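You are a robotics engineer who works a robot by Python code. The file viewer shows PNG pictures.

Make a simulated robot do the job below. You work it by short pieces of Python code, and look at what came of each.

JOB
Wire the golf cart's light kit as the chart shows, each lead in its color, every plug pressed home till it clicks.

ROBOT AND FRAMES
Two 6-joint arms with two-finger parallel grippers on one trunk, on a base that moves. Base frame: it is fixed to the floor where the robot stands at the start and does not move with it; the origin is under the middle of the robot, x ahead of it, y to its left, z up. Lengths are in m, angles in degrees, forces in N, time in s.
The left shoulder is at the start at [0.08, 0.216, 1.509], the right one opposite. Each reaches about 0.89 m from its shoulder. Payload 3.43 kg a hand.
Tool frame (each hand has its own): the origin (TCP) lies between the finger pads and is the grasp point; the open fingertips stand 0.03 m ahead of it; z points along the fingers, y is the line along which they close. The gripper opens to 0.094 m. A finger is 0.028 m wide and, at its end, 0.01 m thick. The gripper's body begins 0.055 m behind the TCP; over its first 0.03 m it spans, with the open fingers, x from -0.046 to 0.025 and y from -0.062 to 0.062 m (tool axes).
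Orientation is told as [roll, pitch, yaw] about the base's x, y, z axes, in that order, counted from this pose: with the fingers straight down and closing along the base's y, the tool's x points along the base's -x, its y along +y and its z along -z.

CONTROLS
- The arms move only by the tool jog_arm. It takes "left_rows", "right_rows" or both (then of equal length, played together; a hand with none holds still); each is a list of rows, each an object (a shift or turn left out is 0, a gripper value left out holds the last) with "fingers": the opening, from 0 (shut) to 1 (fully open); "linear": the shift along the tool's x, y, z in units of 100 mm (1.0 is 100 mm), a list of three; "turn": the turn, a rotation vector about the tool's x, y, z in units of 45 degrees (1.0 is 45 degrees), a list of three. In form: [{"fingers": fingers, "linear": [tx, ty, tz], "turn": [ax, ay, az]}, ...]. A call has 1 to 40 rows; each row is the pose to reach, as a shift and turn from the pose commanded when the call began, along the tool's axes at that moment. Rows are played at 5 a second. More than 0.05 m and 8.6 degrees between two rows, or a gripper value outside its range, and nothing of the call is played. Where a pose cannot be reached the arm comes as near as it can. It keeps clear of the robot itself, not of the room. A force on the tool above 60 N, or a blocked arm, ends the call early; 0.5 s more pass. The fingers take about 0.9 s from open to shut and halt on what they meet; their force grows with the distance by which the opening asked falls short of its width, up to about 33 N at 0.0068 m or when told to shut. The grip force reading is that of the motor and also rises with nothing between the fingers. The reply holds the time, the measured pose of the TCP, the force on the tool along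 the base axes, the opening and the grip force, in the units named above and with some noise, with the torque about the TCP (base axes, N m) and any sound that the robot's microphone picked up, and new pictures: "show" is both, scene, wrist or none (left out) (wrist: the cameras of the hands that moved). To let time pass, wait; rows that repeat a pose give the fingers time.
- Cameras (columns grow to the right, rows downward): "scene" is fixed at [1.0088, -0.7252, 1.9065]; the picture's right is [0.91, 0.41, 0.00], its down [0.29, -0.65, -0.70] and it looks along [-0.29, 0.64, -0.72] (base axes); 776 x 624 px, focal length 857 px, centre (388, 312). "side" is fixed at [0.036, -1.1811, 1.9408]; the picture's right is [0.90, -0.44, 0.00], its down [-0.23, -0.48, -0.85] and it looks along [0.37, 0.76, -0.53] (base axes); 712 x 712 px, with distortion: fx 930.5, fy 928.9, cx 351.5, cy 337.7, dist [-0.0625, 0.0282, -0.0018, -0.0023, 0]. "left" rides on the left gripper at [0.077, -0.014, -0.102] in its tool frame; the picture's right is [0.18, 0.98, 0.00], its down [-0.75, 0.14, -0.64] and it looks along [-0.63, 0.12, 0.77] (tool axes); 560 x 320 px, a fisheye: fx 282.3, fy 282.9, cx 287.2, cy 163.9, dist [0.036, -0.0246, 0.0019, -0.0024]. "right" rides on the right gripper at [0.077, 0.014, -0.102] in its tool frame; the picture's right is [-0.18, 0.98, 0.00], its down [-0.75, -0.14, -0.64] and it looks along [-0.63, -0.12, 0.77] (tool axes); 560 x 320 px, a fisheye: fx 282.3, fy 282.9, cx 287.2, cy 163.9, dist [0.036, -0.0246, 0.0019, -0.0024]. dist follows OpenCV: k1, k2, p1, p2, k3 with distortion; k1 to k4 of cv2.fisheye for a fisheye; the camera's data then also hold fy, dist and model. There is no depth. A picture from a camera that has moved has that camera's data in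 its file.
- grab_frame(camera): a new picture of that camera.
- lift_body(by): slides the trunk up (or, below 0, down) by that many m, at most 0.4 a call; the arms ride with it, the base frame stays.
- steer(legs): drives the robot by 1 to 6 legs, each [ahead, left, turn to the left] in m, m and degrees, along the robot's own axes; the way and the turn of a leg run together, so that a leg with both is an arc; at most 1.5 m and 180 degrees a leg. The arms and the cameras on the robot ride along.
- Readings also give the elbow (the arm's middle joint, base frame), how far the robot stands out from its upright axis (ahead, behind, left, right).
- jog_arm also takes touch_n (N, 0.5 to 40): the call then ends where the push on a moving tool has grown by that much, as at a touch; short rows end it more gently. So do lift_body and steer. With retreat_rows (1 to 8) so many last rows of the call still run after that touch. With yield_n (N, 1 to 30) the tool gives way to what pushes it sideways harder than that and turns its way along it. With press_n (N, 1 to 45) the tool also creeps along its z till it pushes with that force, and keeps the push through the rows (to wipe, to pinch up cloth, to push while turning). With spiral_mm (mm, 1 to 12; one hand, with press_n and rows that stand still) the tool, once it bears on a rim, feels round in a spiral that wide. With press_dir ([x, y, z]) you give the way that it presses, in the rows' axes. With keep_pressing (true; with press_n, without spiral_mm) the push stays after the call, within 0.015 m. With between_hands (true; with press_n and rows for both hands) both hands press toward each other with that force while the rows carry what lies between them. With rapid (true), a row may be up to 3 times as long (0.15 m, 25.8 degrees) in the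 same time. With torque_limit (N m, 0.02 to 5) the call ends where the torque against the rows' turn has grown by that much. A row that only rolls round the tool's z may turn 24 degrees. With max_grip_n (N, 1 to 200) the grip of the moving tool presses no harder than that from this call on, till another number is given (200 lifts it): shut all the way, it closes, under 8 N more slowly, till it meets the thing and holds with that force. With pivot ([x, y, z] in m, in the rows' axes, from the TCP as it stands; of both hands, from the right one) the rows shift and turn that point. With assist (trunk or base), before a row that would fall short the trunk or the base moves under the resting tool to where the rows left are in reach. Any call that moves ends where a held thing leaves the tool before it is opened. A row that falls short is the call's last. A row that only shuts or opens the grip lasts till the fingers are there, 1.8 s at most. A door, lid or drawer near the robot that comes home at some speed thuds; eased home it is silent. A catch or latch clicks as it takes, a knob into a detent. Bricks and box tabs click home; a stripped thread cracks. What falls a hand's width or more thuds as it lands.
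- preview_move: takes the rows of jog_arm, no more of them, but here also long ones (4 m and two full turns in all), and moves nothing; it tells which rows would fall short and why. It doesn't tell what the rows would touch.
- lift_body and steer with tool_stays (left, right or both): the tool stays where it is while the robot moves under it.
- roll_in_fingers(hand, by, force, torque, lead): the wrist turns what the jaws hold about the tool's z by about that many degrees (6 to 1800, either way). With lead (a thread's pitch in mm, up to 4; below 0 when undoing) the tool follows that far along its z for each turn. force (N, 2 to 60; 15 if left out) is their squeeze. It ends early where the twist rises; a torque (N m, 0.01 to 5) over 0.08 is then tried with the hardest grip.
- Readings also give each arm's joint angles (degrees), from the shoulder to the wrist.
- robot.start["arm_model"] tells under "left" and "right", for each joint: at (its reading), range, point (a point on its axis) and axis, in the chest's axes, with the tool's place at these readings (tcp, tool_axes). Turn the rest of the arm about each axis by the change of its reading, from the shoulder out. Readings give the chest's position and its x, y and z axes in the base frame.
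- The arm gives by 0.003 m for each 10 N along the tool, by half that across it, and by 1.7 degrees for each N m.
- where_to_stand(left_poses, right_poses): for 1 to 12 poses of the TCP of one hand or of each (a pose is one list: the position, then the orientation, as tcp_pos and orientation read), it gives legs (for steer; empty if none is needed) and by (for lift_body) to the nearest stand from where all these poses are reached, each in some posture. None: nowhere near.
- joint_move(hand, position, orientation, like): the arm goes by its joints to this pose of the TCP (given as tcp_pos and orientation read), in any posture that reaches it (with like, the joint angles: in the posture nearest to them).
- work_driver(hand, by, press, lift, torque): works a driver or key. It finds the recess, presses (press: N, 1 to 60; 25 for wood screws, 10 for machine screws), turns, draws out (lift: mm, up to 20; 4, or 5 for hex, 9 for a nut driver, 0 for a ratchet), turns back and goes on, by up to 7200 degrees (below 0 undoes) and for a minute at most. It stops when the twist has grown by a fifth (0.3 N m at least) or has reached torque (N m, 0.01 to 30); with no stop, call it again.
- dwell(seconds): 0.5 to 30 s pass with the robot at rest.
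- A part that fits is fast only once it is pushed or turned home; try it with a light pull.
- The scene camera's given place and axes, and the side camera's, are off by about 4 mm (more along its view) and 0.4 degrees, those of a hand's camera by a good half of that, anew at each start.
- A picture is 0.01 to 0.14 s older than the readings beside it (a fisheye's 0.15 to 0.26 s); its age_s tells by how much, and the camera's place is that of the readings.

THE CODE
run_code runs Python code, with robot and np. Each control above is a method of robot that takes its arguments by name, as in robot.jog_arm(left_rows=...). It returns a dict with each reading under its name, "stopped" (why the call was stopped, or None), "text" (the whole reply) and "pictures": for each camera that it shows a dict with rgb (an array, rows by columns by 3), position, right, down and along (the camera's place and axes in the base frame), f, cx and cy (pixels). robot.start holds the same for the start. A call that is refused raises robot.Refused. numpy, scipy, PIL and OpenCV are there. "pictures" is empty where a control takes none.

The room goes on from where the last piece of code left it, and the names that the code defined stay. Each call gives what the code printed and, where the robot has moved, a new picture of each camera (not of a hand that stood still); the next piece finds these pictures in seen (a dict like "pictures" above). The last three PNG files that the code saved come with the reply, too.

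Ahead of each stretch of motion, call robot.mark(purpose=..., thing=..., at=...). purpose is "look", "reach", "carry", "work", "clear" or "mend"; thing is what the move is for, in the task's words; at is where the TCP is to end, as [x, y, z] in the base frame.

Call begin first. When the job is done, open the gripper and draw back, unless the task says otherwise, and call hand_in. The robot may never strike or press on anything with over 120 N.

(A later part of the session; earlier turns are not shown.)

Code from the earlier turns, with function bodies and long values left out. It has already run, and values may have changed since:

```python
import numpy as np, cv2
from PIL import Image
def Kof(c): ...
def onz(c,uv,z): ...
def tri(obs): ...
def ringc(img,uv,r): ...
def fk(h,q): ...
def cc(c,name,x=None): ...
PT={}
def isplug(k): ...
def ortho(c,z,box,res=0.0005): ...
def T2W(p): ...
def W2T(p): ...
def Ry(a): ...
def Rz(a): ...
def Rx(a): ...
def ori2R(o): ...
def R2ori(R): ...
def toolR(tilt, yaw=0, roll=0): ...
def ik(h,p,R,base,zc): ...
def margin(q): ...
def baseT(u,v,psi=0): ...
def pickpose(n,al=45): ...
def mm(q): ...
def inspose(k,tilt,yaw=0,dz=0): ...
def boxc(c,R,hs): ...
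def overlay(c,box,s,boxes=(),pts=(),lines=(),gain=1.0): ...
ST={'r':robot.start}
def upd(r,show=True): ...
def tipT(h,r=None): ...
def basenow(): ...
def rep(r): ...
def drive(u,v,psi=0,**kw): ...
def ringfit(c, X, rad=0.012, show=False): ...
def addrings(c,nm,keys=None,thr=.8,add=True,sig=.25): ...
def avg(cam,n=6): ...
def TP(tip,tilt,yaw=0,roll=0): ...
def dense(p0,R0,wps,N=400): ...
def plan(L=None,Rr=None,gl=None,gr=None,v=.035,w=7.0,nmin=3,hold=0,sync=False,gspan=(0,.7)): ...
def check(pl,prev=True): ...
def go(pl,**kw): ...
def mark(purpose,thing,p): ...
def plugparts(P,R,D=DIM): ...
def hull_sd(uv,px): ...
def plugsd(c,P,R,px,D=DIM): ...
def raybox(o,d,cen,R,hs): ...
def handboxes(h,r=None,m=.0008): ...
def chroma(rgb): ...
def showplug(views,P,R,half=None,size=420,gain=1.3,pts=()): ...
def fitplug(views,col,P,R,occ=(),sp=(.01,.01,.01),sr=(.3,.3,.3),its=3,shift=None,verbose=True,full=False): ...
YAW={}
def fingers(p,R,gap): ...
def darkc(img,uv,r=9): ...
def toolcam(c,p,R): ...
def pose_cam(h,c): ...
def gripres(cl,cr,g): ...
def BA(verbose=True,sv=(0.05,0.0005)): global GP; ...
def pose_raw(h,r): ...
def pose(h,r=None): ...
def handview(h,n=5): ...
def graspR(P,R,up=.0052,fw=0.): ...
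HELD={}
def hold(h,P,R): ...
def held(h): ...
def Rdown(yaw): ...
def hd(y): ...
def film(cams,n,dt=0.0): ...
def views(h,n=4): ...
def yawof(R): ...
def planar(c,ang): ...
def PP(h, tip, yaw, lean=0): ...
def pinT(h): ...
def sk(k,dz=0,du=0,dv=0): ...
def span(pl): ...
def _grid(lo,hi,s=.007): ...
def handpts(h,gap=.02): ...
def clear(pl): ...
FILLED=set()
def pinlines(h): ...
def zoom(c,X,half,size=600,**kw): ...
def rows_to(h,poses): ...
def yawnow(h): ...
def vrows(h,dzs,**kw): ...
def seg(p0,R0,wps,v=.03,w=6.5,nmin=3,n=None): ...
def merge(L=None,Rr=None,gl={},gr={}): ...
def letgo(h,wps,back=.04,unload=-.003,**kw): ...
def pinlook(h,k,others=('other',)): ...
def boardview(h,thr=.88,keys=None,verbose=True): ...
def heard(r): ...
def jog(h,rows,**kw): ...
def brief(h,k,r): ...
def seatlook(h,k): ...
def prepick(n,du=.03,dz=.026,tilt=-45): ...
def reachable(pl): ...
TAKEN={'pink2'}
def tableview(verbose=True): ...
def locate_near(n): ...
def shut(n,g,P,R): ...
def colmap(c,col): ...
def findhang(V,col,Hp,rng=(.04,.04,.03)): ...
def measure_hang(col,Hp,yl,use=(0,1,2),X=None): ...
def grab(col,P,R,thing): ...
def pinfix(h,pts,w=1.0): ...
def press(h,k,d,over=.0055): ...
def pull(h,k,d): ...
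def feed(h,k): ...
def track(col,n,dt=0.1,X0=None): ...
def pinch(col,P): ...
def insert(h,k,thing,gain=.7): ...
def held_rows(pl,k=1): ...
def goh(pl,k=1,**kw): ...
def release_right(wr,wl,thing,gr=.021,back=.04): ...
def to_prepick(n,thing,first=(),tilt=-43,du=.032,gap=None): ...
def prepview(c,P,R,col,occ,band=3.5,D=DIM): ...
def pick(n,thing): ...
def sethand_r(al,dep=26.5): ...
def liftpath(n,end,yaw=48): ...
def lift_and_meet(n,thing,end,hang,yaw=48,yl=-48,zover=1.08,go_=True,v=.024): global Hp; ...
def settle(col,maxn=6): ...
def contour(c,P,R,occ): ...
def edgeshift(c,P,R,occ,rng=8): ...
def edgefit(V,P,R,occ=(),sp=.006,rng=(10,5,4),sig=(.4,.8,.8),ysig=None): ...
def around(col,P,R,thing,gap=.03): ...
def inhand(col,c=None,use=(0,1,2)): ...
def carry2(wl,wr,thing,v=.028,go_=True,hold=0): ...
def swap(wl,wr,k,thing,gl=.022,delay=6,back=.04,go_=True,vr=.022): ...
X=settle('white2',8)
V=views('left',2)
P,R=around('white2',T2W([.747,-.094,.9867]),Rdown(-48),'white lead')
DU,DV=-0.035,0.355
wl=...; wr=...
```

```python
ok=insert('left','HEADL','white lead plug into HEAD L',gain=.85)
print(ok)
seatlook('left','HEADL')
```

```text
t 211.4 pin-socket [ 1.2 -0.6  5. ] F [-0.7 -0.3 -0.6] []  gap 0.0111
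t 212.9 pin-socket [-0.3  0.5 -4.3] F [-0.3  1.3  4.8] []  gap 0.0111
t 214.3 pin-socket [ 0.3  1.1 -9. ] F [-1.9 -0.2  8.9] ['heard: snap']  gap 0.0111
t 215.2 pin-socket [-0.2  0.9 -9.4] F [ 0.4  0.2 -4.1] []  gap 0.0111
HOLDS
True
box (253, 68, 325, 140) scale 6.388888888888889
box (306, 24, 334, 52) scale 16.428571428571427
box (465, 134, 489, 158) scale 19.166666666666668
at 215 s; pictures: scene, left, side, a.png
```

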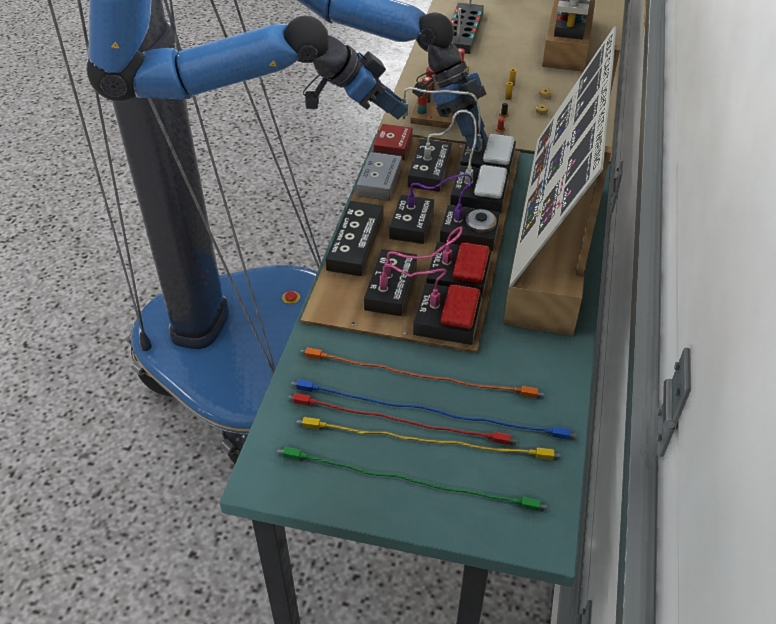

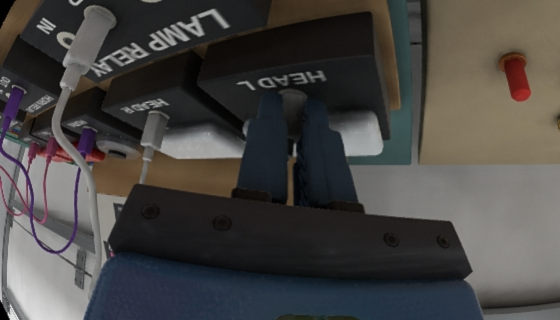

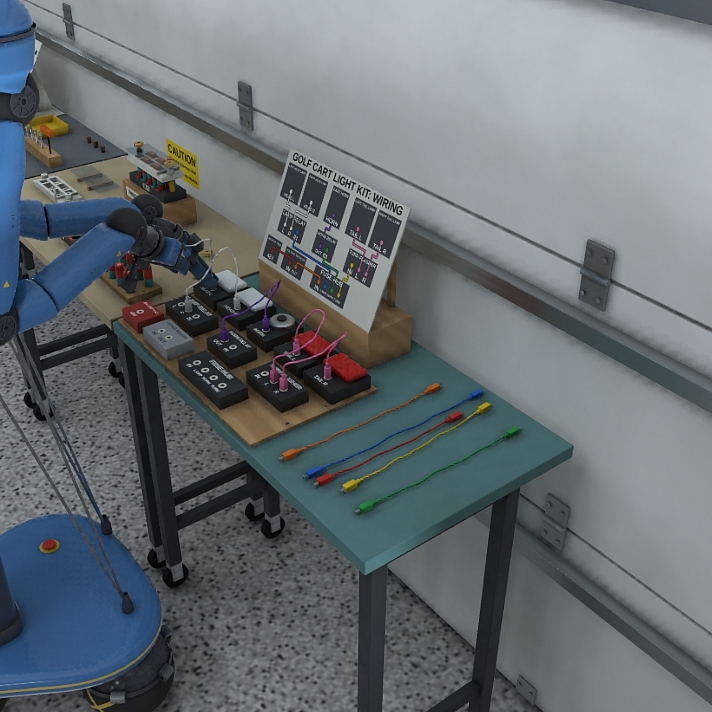

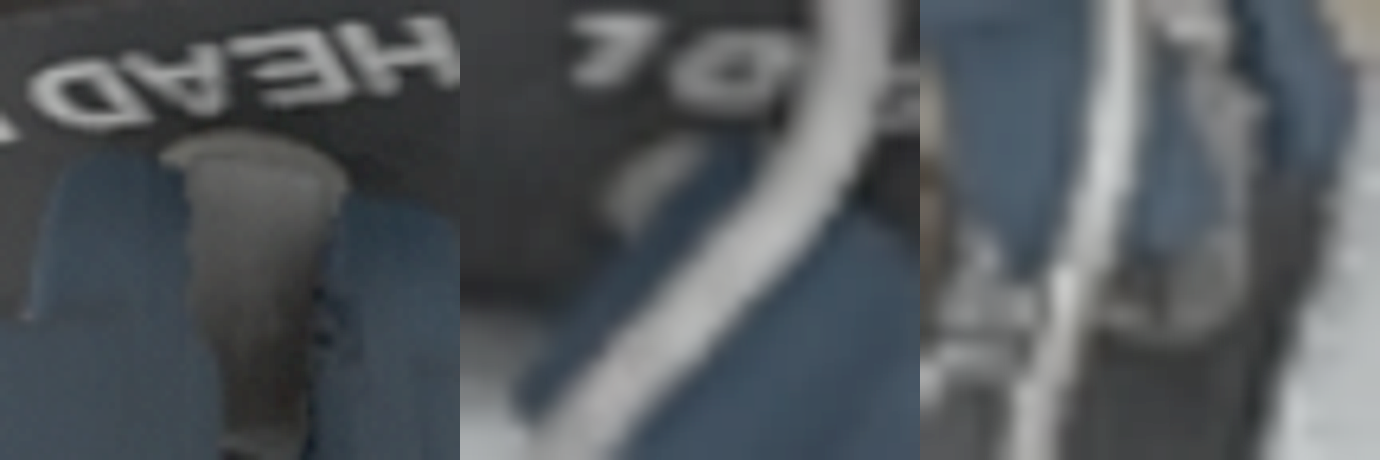

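```python
import inspect
print(FILLED, TAKEN, {k:(type(v)) for k,v in HELD.items()})
print(pinT('left'),pinT('right'),basenow())
print({k:np.round(v,4).tolist() for k,v in PT.items()})
```

```text
{'TF_L', 'HORN', 'HR_OUT', 'LR_R', 'HEADL', 'TAILR', 'TF_R', 'TAILL', 'HEADR'} {'purple', 'white2', 'white1', 'pink2', 'pink1'} {'right': <class 'tuple'>, 'left': <class 'tuple'>}
[0.6988 0.5411 0.8798] [0.5703 0.4195 1.0188] ((0.0418, 0.5029, 11.2), 1.5086)
{'FH_HORN': [0.4632, 0.3167, 0.8892], 'FH_IN': [0.4502, 0.3833, 0.8892], 'FH_LAMP': [0.4567, 0.3501, 0.8892], 'FH_TURN': [0.4697, 0.2835, 0.8892], 'HEADL': [0.5807, 0.6657, 0.8892], 'HEADR': [0.6019, 0.5575, 0.8892], 'HORN': [0.6246, 0.4417, 0.8892], 'HR_IN': [0.5369, 0.4074, 0.8892], 'HR_OUT': [0.5303, 0.4408, 0.8892], 'LR_IN': [0.5065, 0.5625, 0.8892], 'LR_L': [0.4934, 0.6292, 0.8892], 'LR_R': [0.4999, 0.5957, 0.8892], 'TAILL': [0.6473, 0.326, 0.8892], 'TAILR': [0.6683, 0.2182, 0.8891], 'TF_IN': [0.5608, 0.2857, 0.8892], 'TF_L': [0.5673, 0.2524, 0.8892], 'TF_R': [0.5738, 0.2191, 0.8892], 'VR_IN': [0.42, 0.5366, 0.8892], 'VR_OUT': [0.4265, 0.5031, 0.8892], 'blue_f': [0.9318, 0.0757, 0.8571], 'blue_n': [0.5391, -0.0014, 0.8572], 'green_f': [0.9271, -0.0597, 0.8572], 'green_n': [0.5823, -0.1221, 0.8571], 'orange_f': [0.8644, 0.1317, 0.8572], 'orange_n': [0.52, 0.0641, 0.8571], 'pink1_f': [0.855, 0.0929, 0.8572], 'pink1_n': [0.5284, 0.0366, 0.8571], 'pink2_f': [0.8898, -0.1065, 0.8573], 'pink2_n': [0.5646, -0.1673, 0.8571], 'purple_f': [0.9546, -0.1215, 0.8572], 'purple_n': [0.6103, -0.1896, 0.8572], 'red_f': [0.853, 0.0295, 0.8571], 'red_n': [0.5476, -0.0278, 0.8572], 'screw1': [0.551, 0.1488, 0.8599], 'screw2': [0.6388, 0.1654, 0.8599], 'white1_f': [0.8414, 0.2007, 0.8571], 'white1_n': [0.5248, 0.1016, 0.8573], 'white2_f':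 [0.8723, -0.0375, 0.8572], 'white2_n': [0.5461, -0.1004, 0.8573], 'yellow_f': [0.9204, 0.0297, 0.8572], 'yellow_n': [0.5818, -0.0621, 0.8572], 'BAT': [0.4002, 0.6375, 0.8892]}
at 215 s; pictures: none, as the robot has not moved
```

```python
print(tipT('left'),yawnow('left'),tipT('right'),yawnow('right'),sk('LR_L'))
wl=[TP([0.655,0.61,0.99],35,-38),TP([0.645,0.68,1.0],35,-48)]
wr=[PP('right',np.array([0.570,0.47,0.985]),20),PP('right',sk('LR_L',.05,-.018,0),9),PP('right',sk('LR_L',.012),6)]
swap(wl,wr,'LR_L','white lead plug to LAMP RELAY L',go_=False)
```

```text
[0.7022 0.5395 0.9011] -32.07248308746068 [0.5659 0.4165 1.0395] 30.014549080914996 [0.6062 0.5213 0.8892]
left rows 18 margins [59, 59, 59, 60, 57, 52, 47, 42, 39, 36, 32, 29, 28, 28, 28, 28, 28, 28] end [ 13.  -1.   0. 106.  30. -87. -58.]
right rows 18 margins [19, 19, 19, 19, 19, 19, 20, 21, 23, 26, 29, 33, 37, 41, 46, 51, 54, 55] end [-47.  -5.   0.  92. -35. -55.  53.]
hand-hand mm [105, 105, 105, 103, 103, 106, 110, 115, 124, 137, 143, 144, 134, 121, 118, 121, 120, 120]
left to table/board mm [-6, -6, -6, 3, 23, 43, 61, 79, 91, 97, 101, 102, 102, 102, 102, 102, 102, 102]
right to table/board mm [129, 129, 129, 129, 129, 129, 127, 121, 111, 101, 91, 81, 72, 60, 44, 27, 16, 12]
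at 215 s; pictures: scene, side
```

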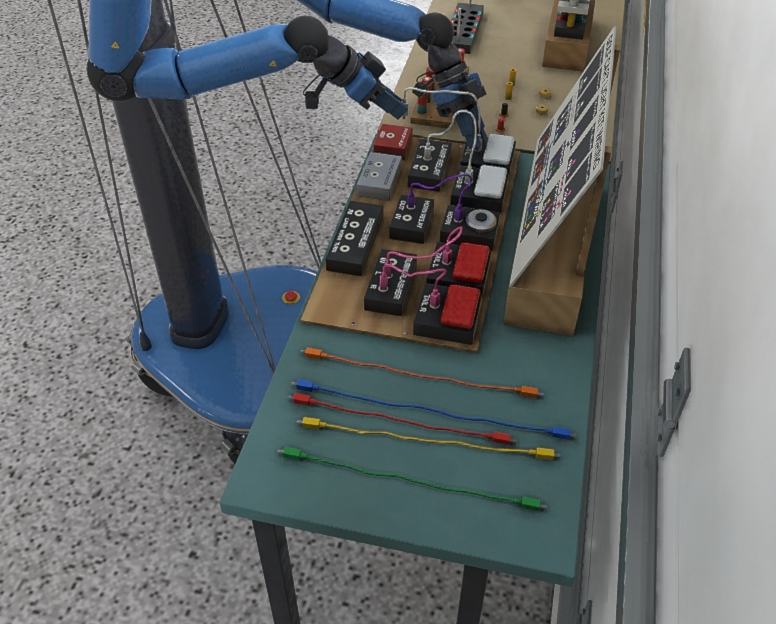

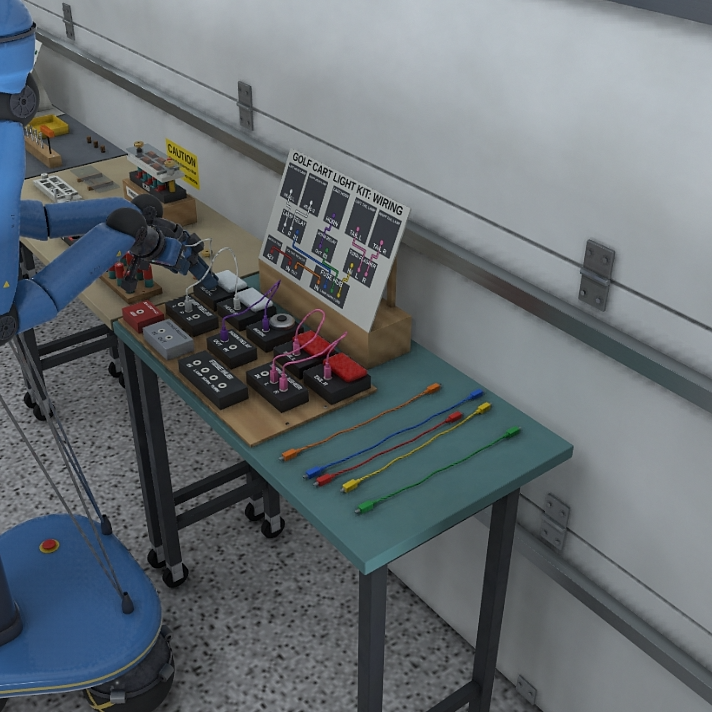

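```python
wr=[PP('right',np.array([0.568,0.475,0.985]),18),PP('right',sk('LR_L',.05,-.020,0),8),PP('right',sk('LR_L',.012),6)]
swap(wl,wr,'LR_L','white lead plug to LAMP RELAY L')
```

```text
left rows 18 margins [59, 59, 59, 60, 57, 52, 47, 42, 39, 36, 32, 29, 28, 28, 28, 28, 28, 28] end [ 13.  -1.   0. 106.  30. -87. -58.]
right rows 18 margins [19, 19, 19, 19, 19, 19, 20, 21, 23, 26, 29, 33, 37, 42, 46, 51, 54, 55] end [-47.  -5.   0.  92. -35. -55.  53.]
hand-hand mm [105, 105, 105, 103, 103, 106, 110, 114, 122, 135, 141, 142, 132, 120, 118, 121, 120, 120]
left to table/board mm [-6, -6, -6, 3, 23, 43, 61, 79, 91, 97, 101, 102, 102, 102, 102, 102, 102, 102]
right to table/board mm [129, 129, 129, 129, 129, 129, 128, 122, 113, 104, 93, 83, 73, 60, 44, 27, 15, 12]
t 219.5 stopped: None ["left joints allow a turn about the tool's z of: [110.0, -230.0]", "right joints allow a turn about the tool's z of: [120.0, -220.0]"] base [0.1386 0.4852] -0.0 zc 1.5088
  l tip [0.6441 0.6781 1.0007] ori [  0.3 -35.2 -48. ] F [-1.6  0.7  0. ] gap 0.0225 0.2 q [ 13  -2   0 107  30 -87 -58]
  r tip [0.599 0.519 0.923] ori [  0.4 -44.8   6. ] F [-0.6 -0.6  0.5] gap 0.0114 32.9 q [-47  -6   0  92 -34 -55  53]
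right rings ['HR_IN', 'LR_IN', 'LR_L'] corr deg [0.01 0.16 0.  ] mm [-0.1 -0.1 -0.2] res [-0.2  0.1  0.3 -0.2 -0.2  0.1]
left rings ['LR_L'] corr deg [0.03 0.02 0.02] mm [-0.1 -0.3  0.4] res [-0.  0.]
pin - socket [-1.6 -1.6 12.7]
at 220 s; pictures: scene, right, left, side, a.png
```

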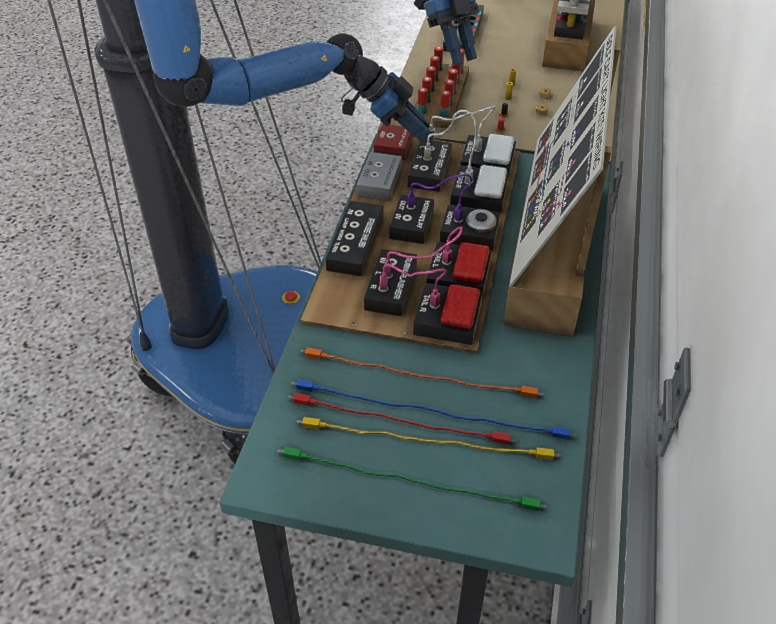

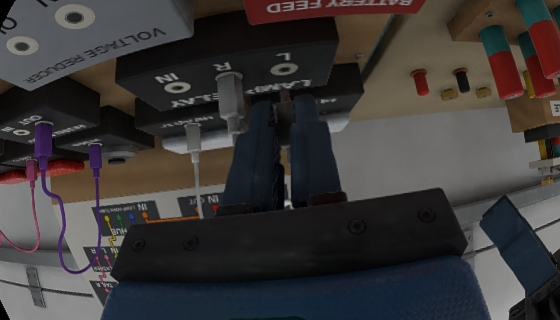

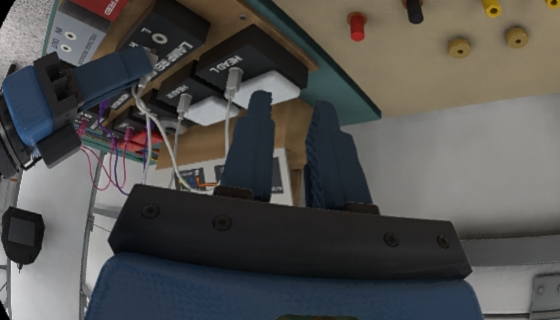

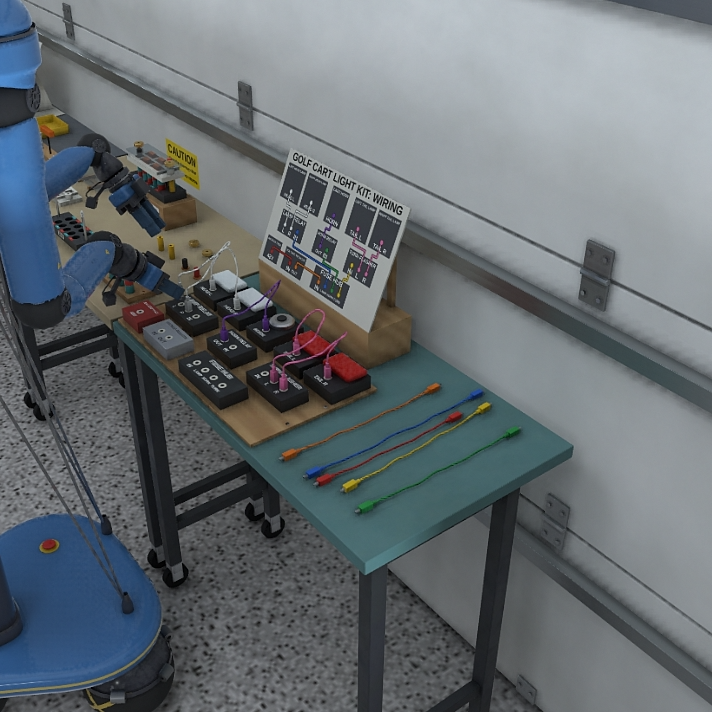

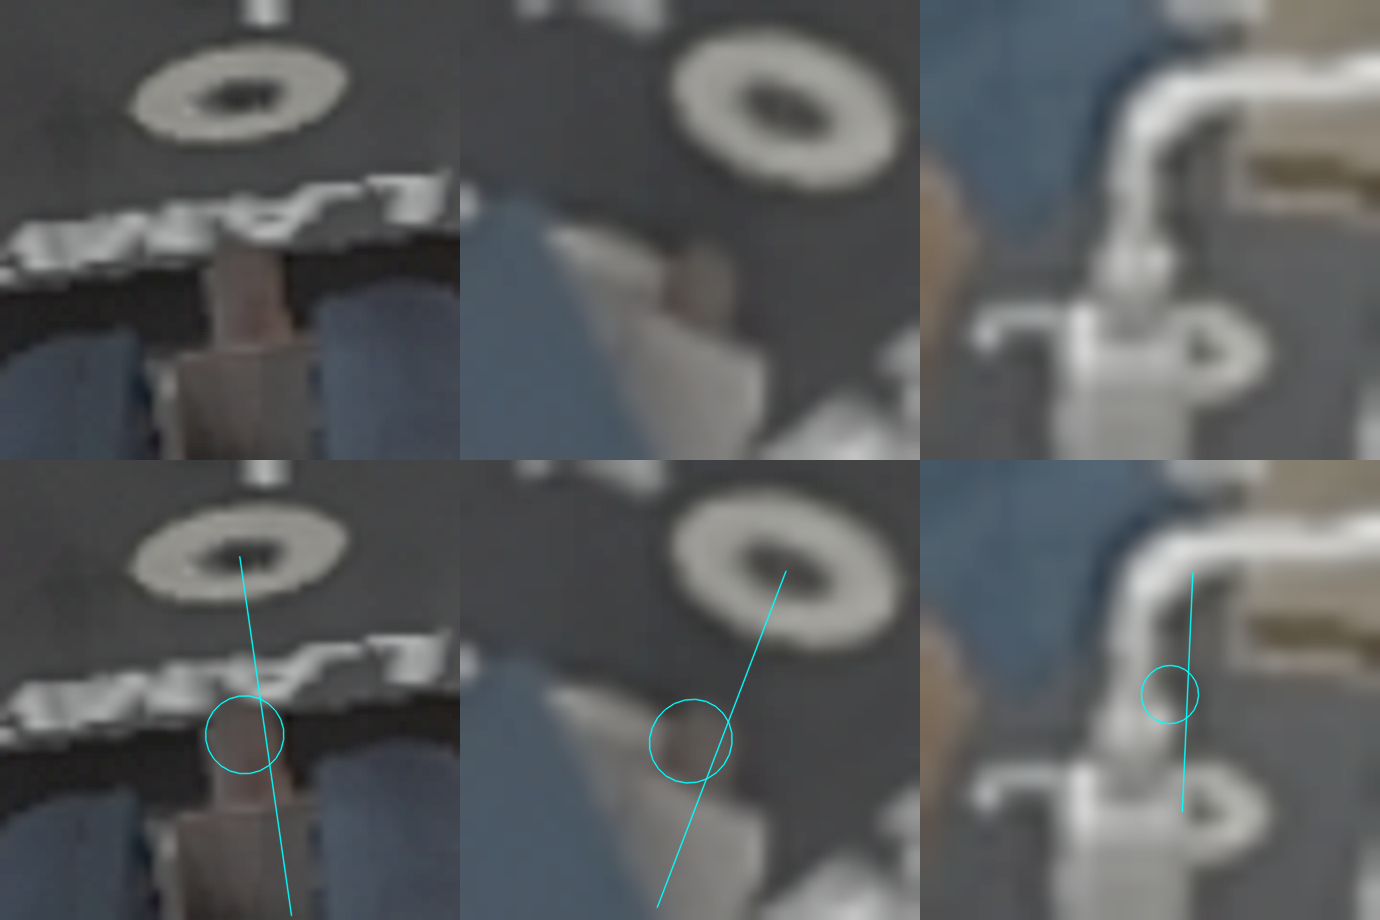

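```python
pinfix('right',{0:(246,275),1:(696,280)})
ok=insert('right','LR_L','white lead plug into LAMP RELAY L',gain=.8)
print(ok)
seatlook('right','LR_L')
```

```text
pin fix mm [-0.2  0.1  0.3] [array([ 0. , -0.1]), array([-0. ,  0.1])]
t 220.5 pin-socket [ 2.2 -1.   5.4] F [ 0.4  0.3 -0.6] []  gap 0.0114
t 221.8 pin-socket [-0.1  0.1 -2. ] F [ 1.1 -0.4  4. ] []  gap 0.0114
t 223.3 pin-socket [-0.5  0.4 -9.9] F [ 1.5 -4.9 18.5] ['heard: snap']  gap 0.0114
t 224.2 pin-socket [ -0.1   0.  -10.1] F [-1.3  0.8 -7.1] []  gap 0.0114
HOLDS
True
box (251, 79, 319, 147) scale 6.764705882352941
box (138, 24, 174, 60) scale 12.777777777777779
box (418, 133, 442, 157) scale 19.166666666666668
at 224 s; pictures: scene, right, side, a.png
```

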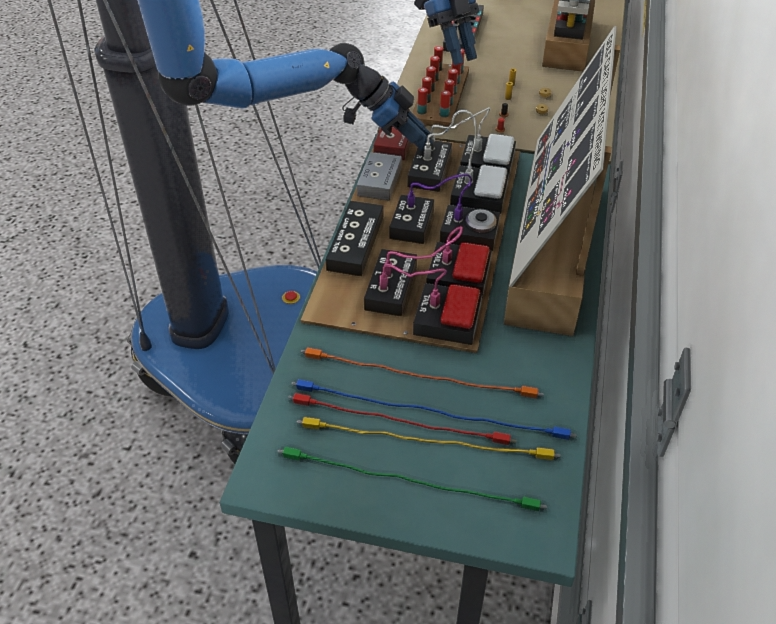

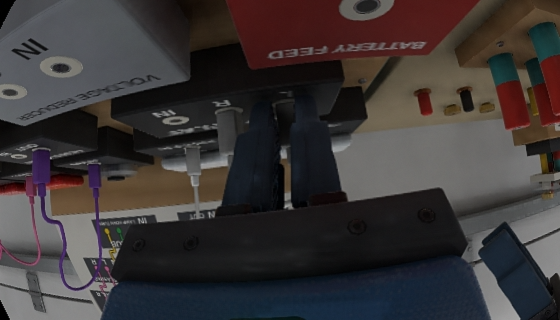

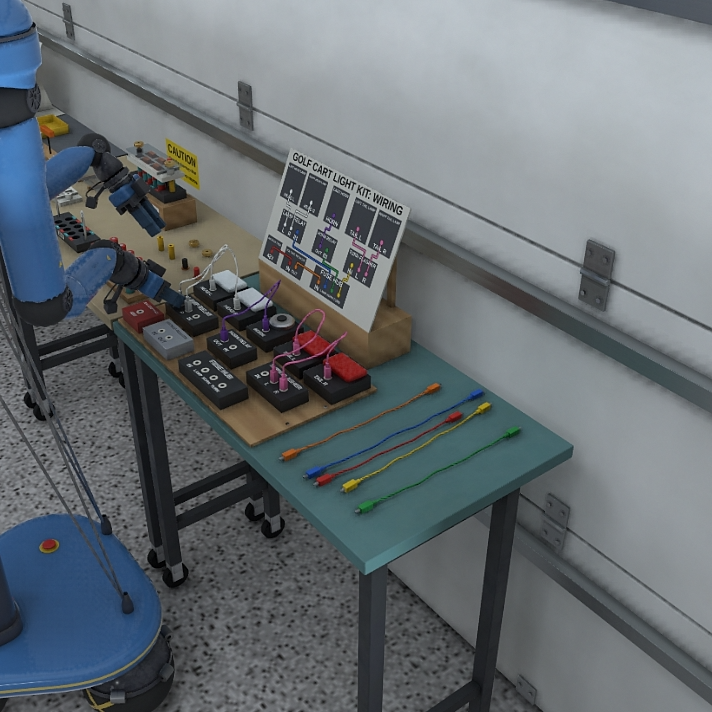

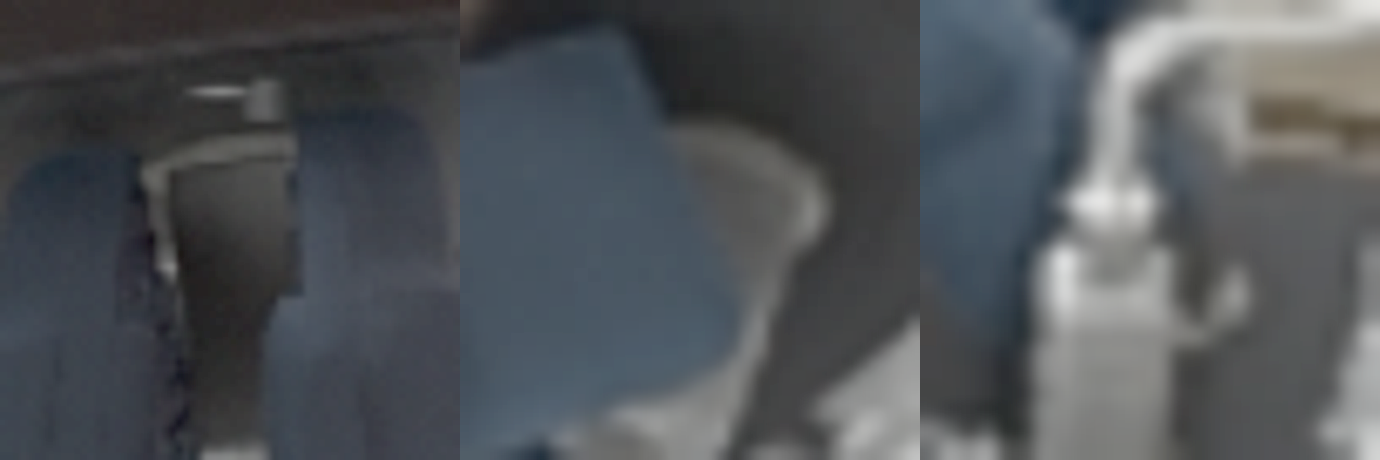

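```python
for n in ['orange','blue','red','yellow','green']: print(n,W2T(PT[n+'_n']),W2T(PT[n+'_f']),YAW[n])
c=cc(avg('scene',4),'scene')
Image.fromarray(cv2.resize(overlay(c,(260,330,600,530),4,pts=[PT[n+e] for n in ['orange','blue','red','yellow','green'] for e in('_n','_f')]),(1360,800))).save('a.png')
```

```text
orange [ 0.5225 -0.0382  0.8571] [ 0.8735 -0.0387  0.8572] -1.5512919646143017
blue [ 0.5286 -0.1061  0.8572] [ 0.9287 -0.1068  0.8571] -1.113574982342037
red [ 0.5317 -0.1336  0.8572] [ 0.8425 -0.1368  0.8571] -1.4725928114414253
yellow [ 0.5587 -0.1739  0.8572] [ 0.9087 -0.1497  0.8572] 3.093300688148541
green [ 0.5475 -0.2329  0.8571] [ 0.8979 -0.2387  0.8572] -1.5465033956033345
at 224 s; pictures: a.png
```

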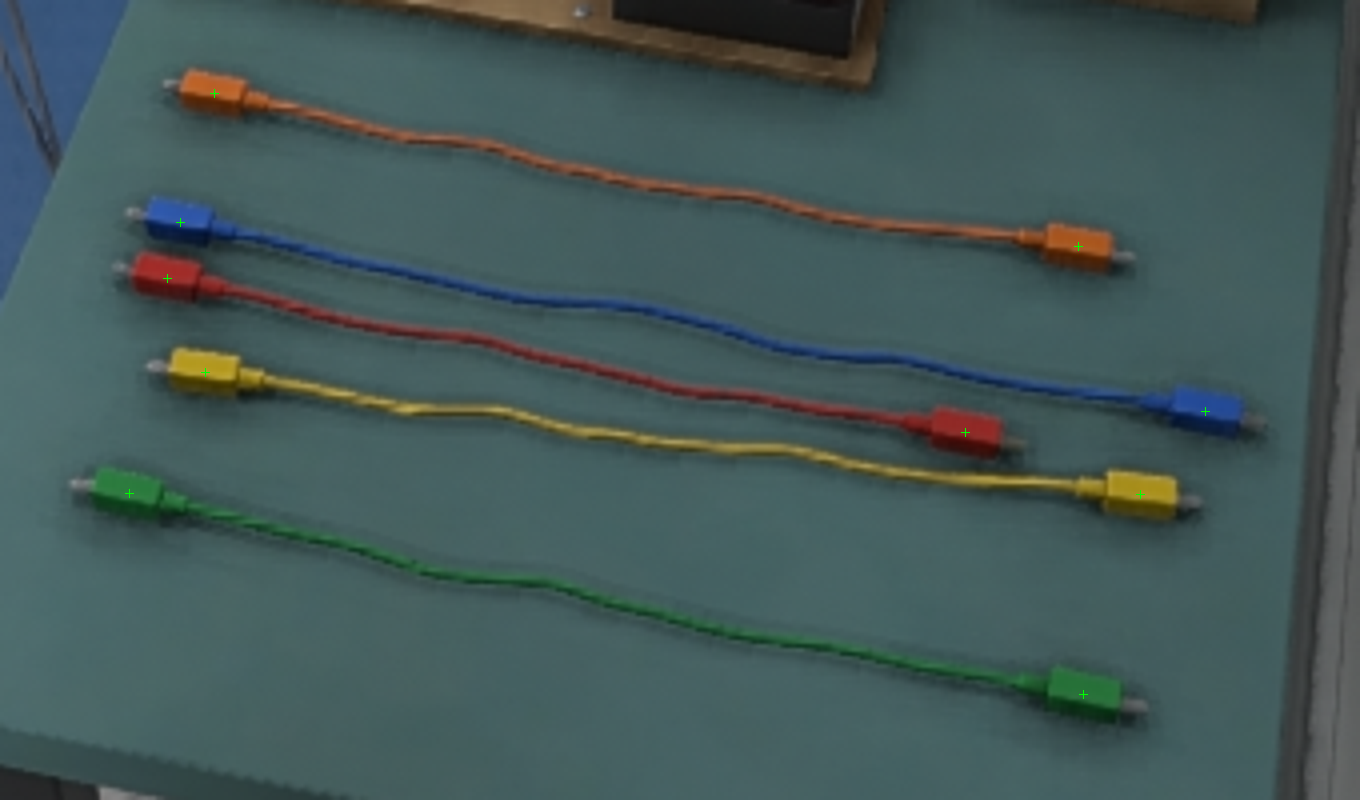

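```python
ok=release_right([TP([0.525,0.47,0.985],40,6),TP([0.515,0.36,0.98],30,4)],[TP([0.63,0.66,1.06],35,-48),TP([0.615,0.63,1.095],35,-48)],'white lead plug in LAMP RELAY L')
if ok:
    mark('reach','yellow lead',T2W([0.55,-0.045,1.0]))
    r=drive(0.175,0.08)
```

```text
left rows 13 margins [27, 26, 25, 23, 22, 21, 19, 18, 17, 17, 16, 15, 15] end [  5.  -2.   0. 125.  28. -99. -43.]
right rows 13 margins [60, 60, 60, 58, 52, 45, 38, 32, 28, 25, 23, 22, 21] end [-25. -25.   0. 125. -11. -72.  21.]
hand-hand mm [123, 123, 123, 125, 130, 139, 148, 157, 176, 194, 210, 224, 229]
left to table/board mm [106, 113, 123, 133, 142, 152, 161, 170, 178, 185, 192, 196, 197]
right to table/board mm [-1, -1, -1, 3, 21, 43, 65, 83, 86, 86, 85, 84, 83]
t 227.3 stopped: None ["left joints allow a turn about the tool's z of: [120.0, -210.0]", "right joints allow a turn about the tool's z of: [140.0, -190.0]"] base [0.1386 0.4852] -0.0 zc 1.5092
  l tip [0.6144 0.6302 1.0956] ori [  0.3 -35.1 -48.1] F [-0.9  0.4  0.1] gap 0.0225 0.0 q [  6  -3   0 126  28 -99 -43]
  r tip [0.5133 0.3629 0.9804] ori [  0.4 -30.9   3.9] F [-0.6 -0.1  0.1] gap 0.0213 0.0 q [-26 -26   0 126 -12 -70  23]
t 230.3 stopped: None [] base [0.178  0.0796] -0.3 zc 1.5087
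  l tip [0.6519 0.227  1.0943] ori [  0.4 -35.1 -48.1] F [-0.2 -1.  -0.3] gap 0.0225 0.1 q [  6  -3   0 126  28 -99 -43]
  r tip [ 0.5487 -0.0403  0.9804] ori [  0.2 -31.    3.6] F [-0.4  0.2 -0.2] gap 0.0213 0.0 q [-26 -26   0 126 -12 -70  23]
at 230 s; pictures: scene, right, left, side
```

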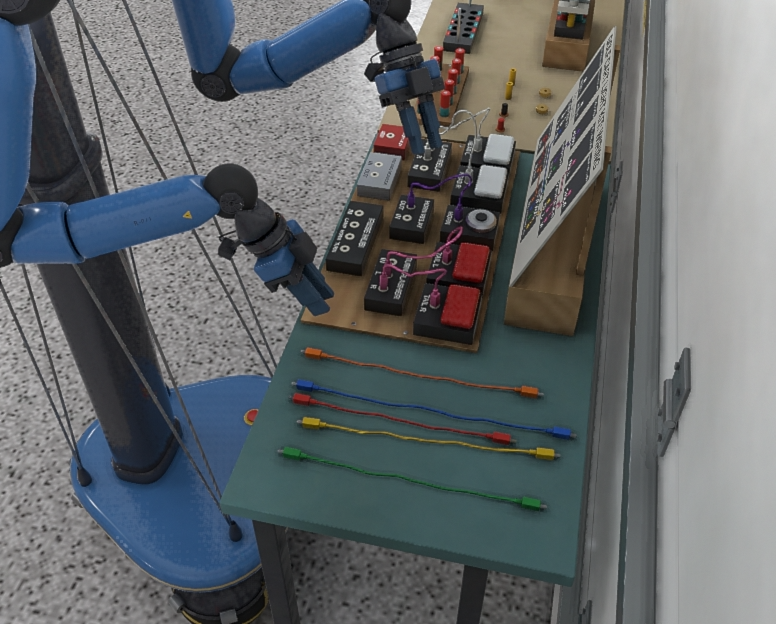

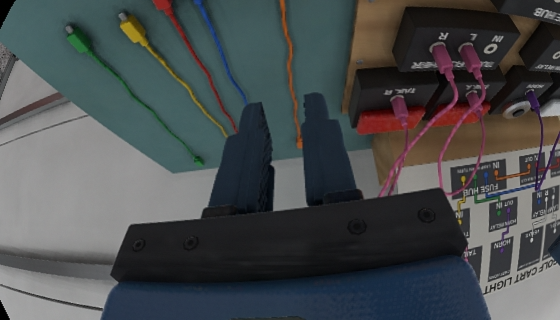

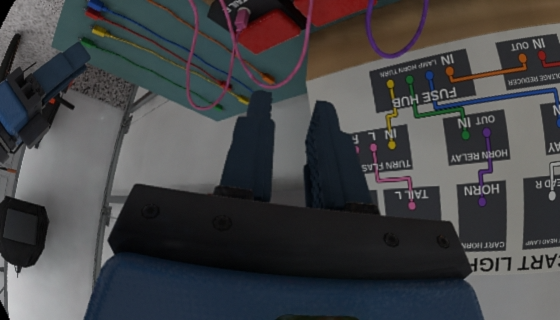

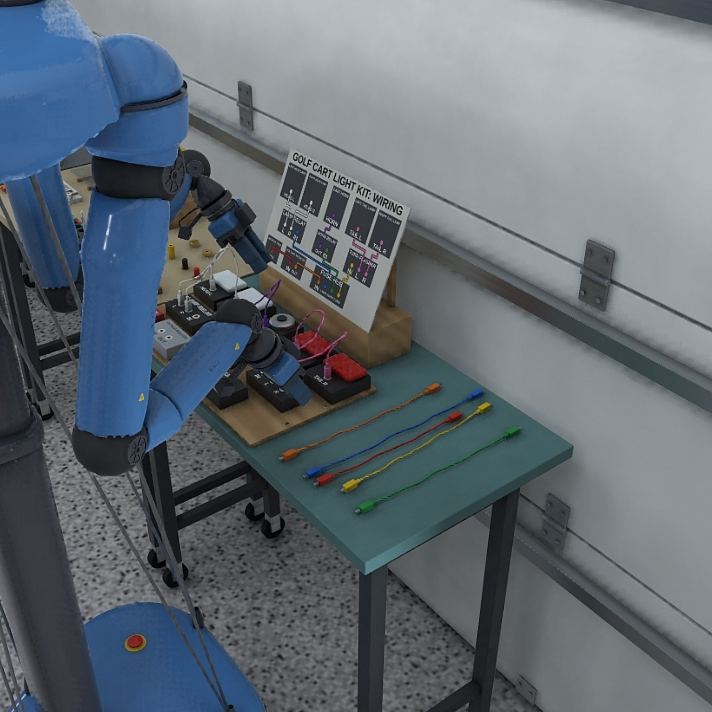

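```python
to_prepick('yellow','yellow lead',first=[TP([.595,-.125,.972],14,3)])
```

```text
right rows 16 margins [21, 21, 22, 24, 24, 17, 13, 9, 6, 4, 2, 2, 2, 3, 5, 6] end [   3.   31.    0.   35.   -5. -109.   -6.]
hand-hand mm [231, 237, 248, 262, 277, 290, 304, 315, 319, 321, 322, 324, 327, 330, 332, 333]
right to table/board mm [122, 121, 121, 119, 118, 114, 107, 98, 87, 76, 65, 54, 42, 32, 25, 23]
t 234.0 stopped: None ["right joints allow a turn about the tool's z of: [170.0, -160.0]"] base [0.178  0.0793] -0.3 zc 1.5085
  l tip [0.652  0.2245 1.0945] ori [  0.2 -35.  -48.2] F [ 0.   0.1 -0.4] gap 0.0225 0.1 q [  6  -3   0 126  28 -99 -43]
  r tip [ 0.5916 -0.1781  0.8852] ori [-0.1 43.   3.3] F [0.4 0.  0. ] gap 0.0213 0.1 q [   4   31    0   35   -5 -109   -7]
plugs ['orange', 'blue', 'red', 'yellow', 'green'] corr mm [-0.2 -0.6 -0.1] res [ 0.9  0.1 -0.7  0.1 -0.2  0.1 -0.1 -0.2  0.4 -0.1]
plug [ 0.5588 -0.1739  0.8572] yaw 4.5 tip [ 0.591  -0.1789  0.8842]
at 234 s; pictures: scene, right, side, b.png
```

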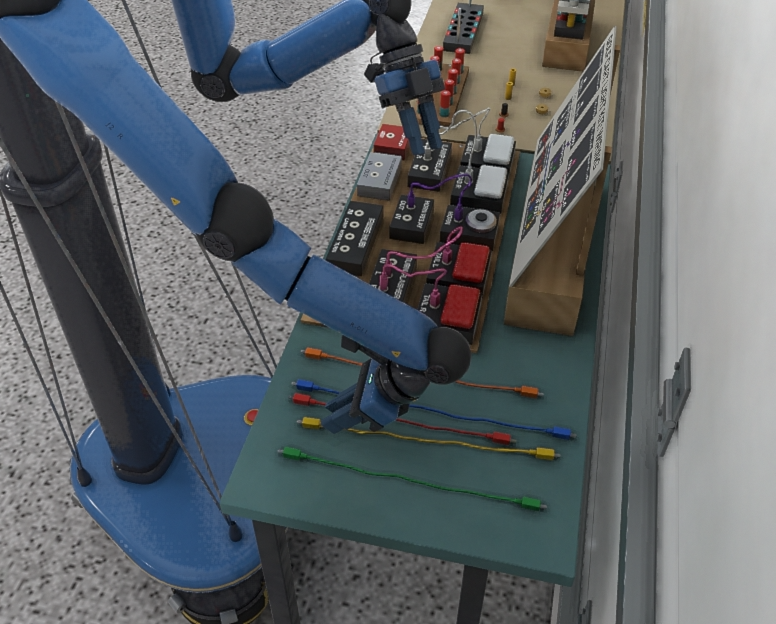

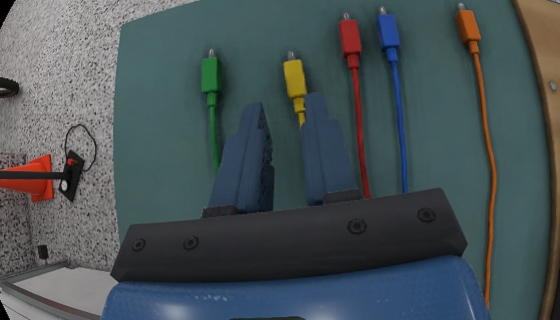

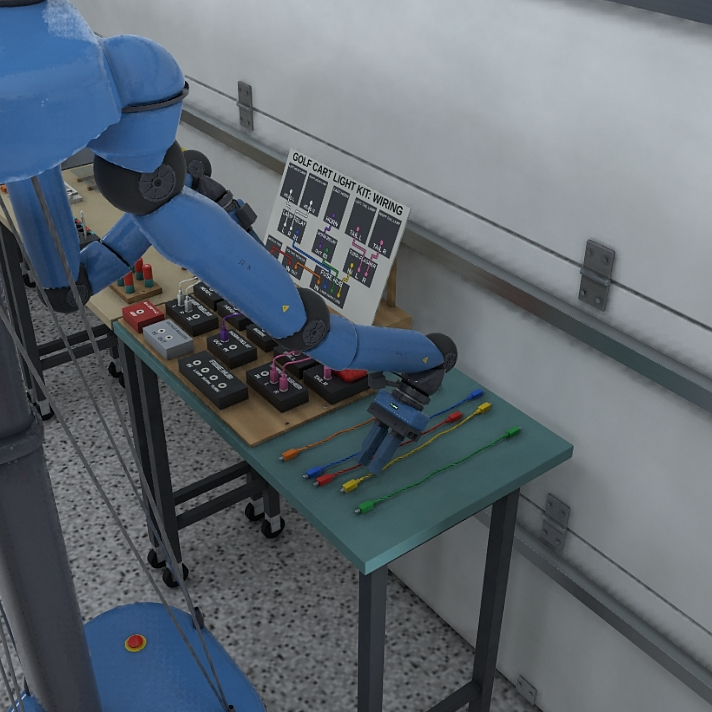

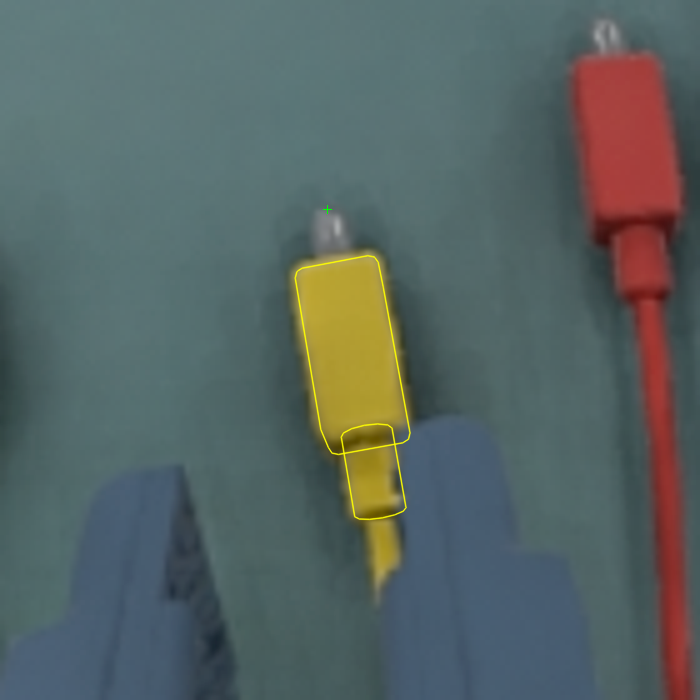

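```python
pick('yellow','yellow lead')
```

```text
plugs ['orange', 'blue', 'red', 'yellow', 'green'] corr mm [-0.2 -0.6 -0.1] res [ 0.9  0.1 -0.7  0.1 -0.2  0.  -0.2 -0.2  0.4 -0.1]
plug [ 0.5588 -0.1739  0.8572] tip [ 0.591  -0.1789  0.8842]
plugs ['orange', 'blue', 'red', 'yellow', 'green'] corr mm [-0.8 -0.5  0.5] res [ 0.7 -0.4 -0.9  0.1 -0.3  0.5  0.9 -0.3 -0.3  0. ]
left to go mm [ 0.2 -0.6  1.5] F [ 0.6  0.3 -0.1] None
in hand right [-3.2 -0.1 36.1] axis [ 0.7077 -0.0008  0.7065] tip [12.3 -0.2 51.6]
gap 0.0113 32.6 F [-0.2 -0.8  0.3] tip [ 0.5602 -0.1736  0.8637]
at 237 s; pictures: scene, right, side, a.png
```

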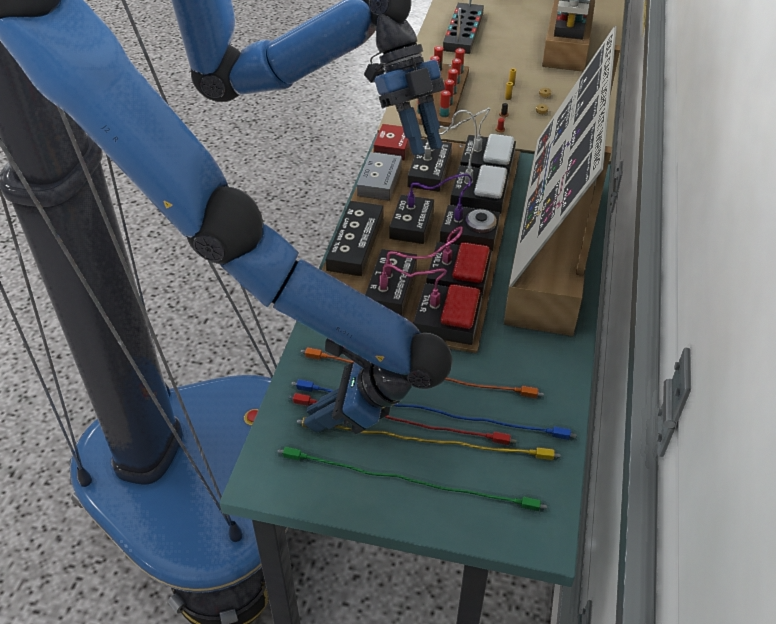

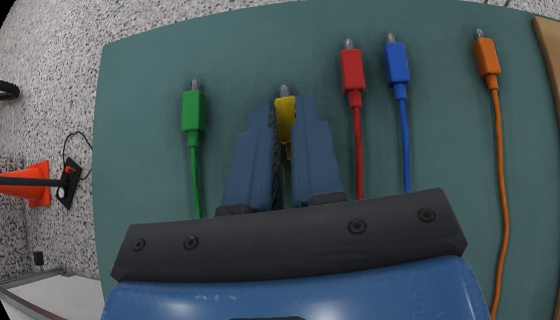

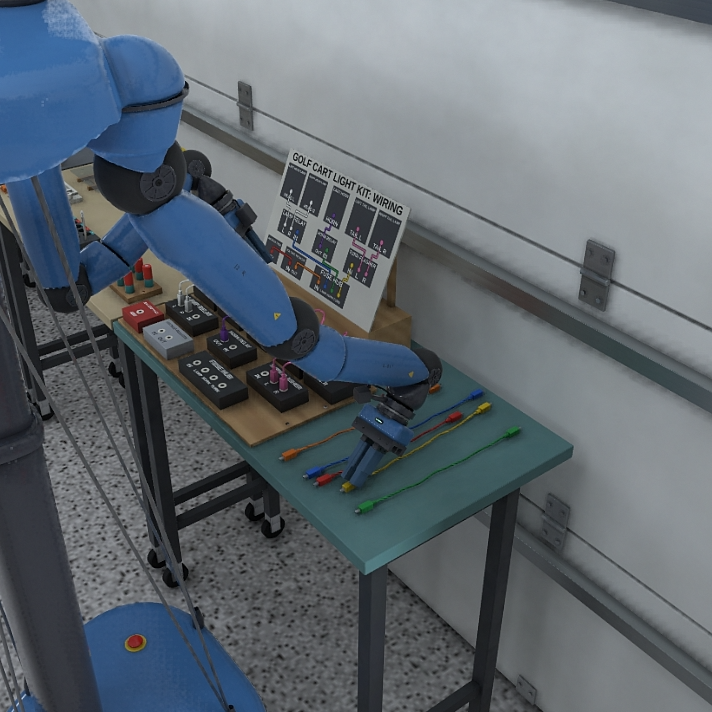

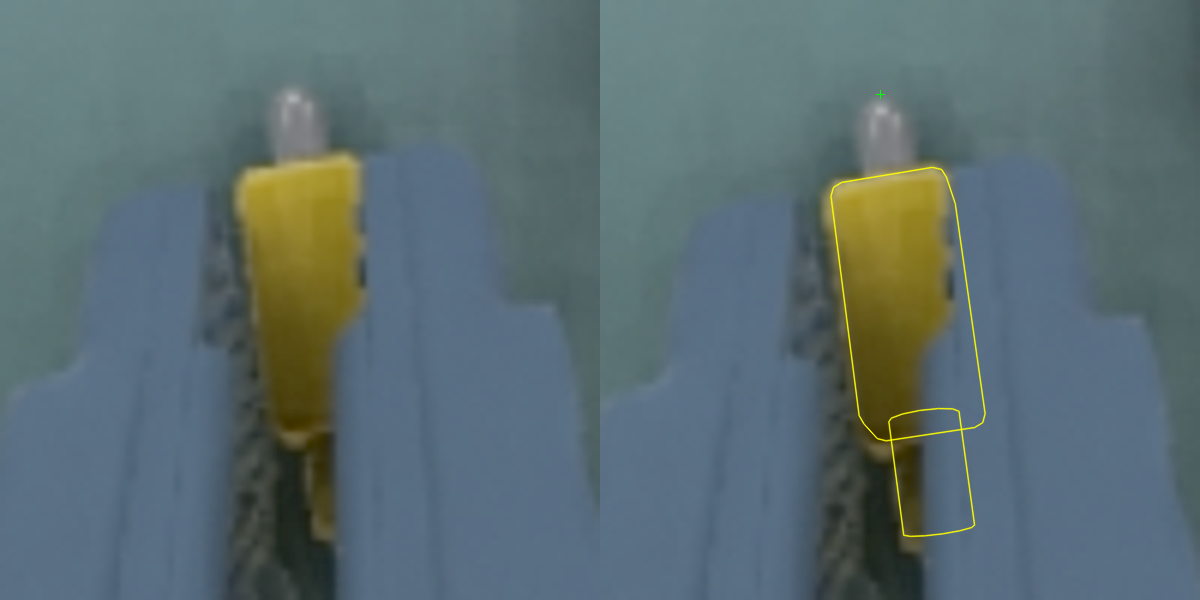

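```python
LDV=0.0
def liftpath(n,end,yaw=48):
    c=tipT('right'); y0=YAW[n]; end=np.array(end); dv=end[1]-c[1]
    if dv<0: wp=[TP(c+[.041,0,.031],-30,y0),TP(c+[.125,.25*dv+.5*LDV,.128],5,y0+5),TP([end[0]-.02,c[1]+.8*dv+LDV,1.07],28,26),TP([end[0],end[1],end[2]-.085],40,yaw-7)]
    else:
        wp=[TP(c+[.041,0,.031],-30,y0),TP([min(c[0]+.135,end[0]-.04),c[1]+.6*LDV,.99],4,y0),TP([end[0]+.008,c[1]+.1*dv+LDV,end[2]-.075],33,22)]
        if dv>.07: wp.append(TP([end[0]+.008,c[1]+.55*dv,end[2]-.008],42,yaw-8))
    return wp+[TP(end,45,yaw)]
LDV=-.02
lift_and_meet('yellow','yellow lead',[.72,-.15,1.235],.265,yaw=47,go_=False)
```

```text
left rows 30 margins [15, 15, 15, 15, 15, 15, 15, 15, 15, 15, 15, 15, 15, 15, 16, 17, 18, 20, 22, 24, 26, 27, 29, 32, 36, 41, 45, 50, 53, 54] end [-37.  16.   0.  79.   7. -61. -12.]
right rows 30 margins [6, 5, 4, 3, 3, 3, 4, 5, 6, 8, 10, 11, 11, 11, 11, 11, 10, 9, 8, 7, 6, 4, 3, 2, 2, 2, 2, 2, 2, 2] end [  21.   18.    0.  123.   45. -113.  -39.]
hand-hand mm [335, 333, 331, 328, 325, 323, 323, 325, 327, 330, 333, 336, 339, 343, 344, 337, 322, 298, 277, 255, 232, 199, 169, 144, 130, 126, 126, 129, 134, 136]
left to table/board mm [197, 197, 197, 197, 197, 197, 197, 197, 197, 197, 197, 197, 197, 197, 197, 197, 196, 196, 194, 192, 189, 186, 181, 204, 195, 173, 150, 128, 115, 110]
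right to table/board mm [4, 7, 13, 21, 30, 41, 53, 65, 79, 95, 114, 135, 156, 178, 200, 222, 245, 268, 291, 310, 327, 340, 349, 355, 358, 359, 359, 359, 359, 359]
at 237 s; pictures: scene, side
```

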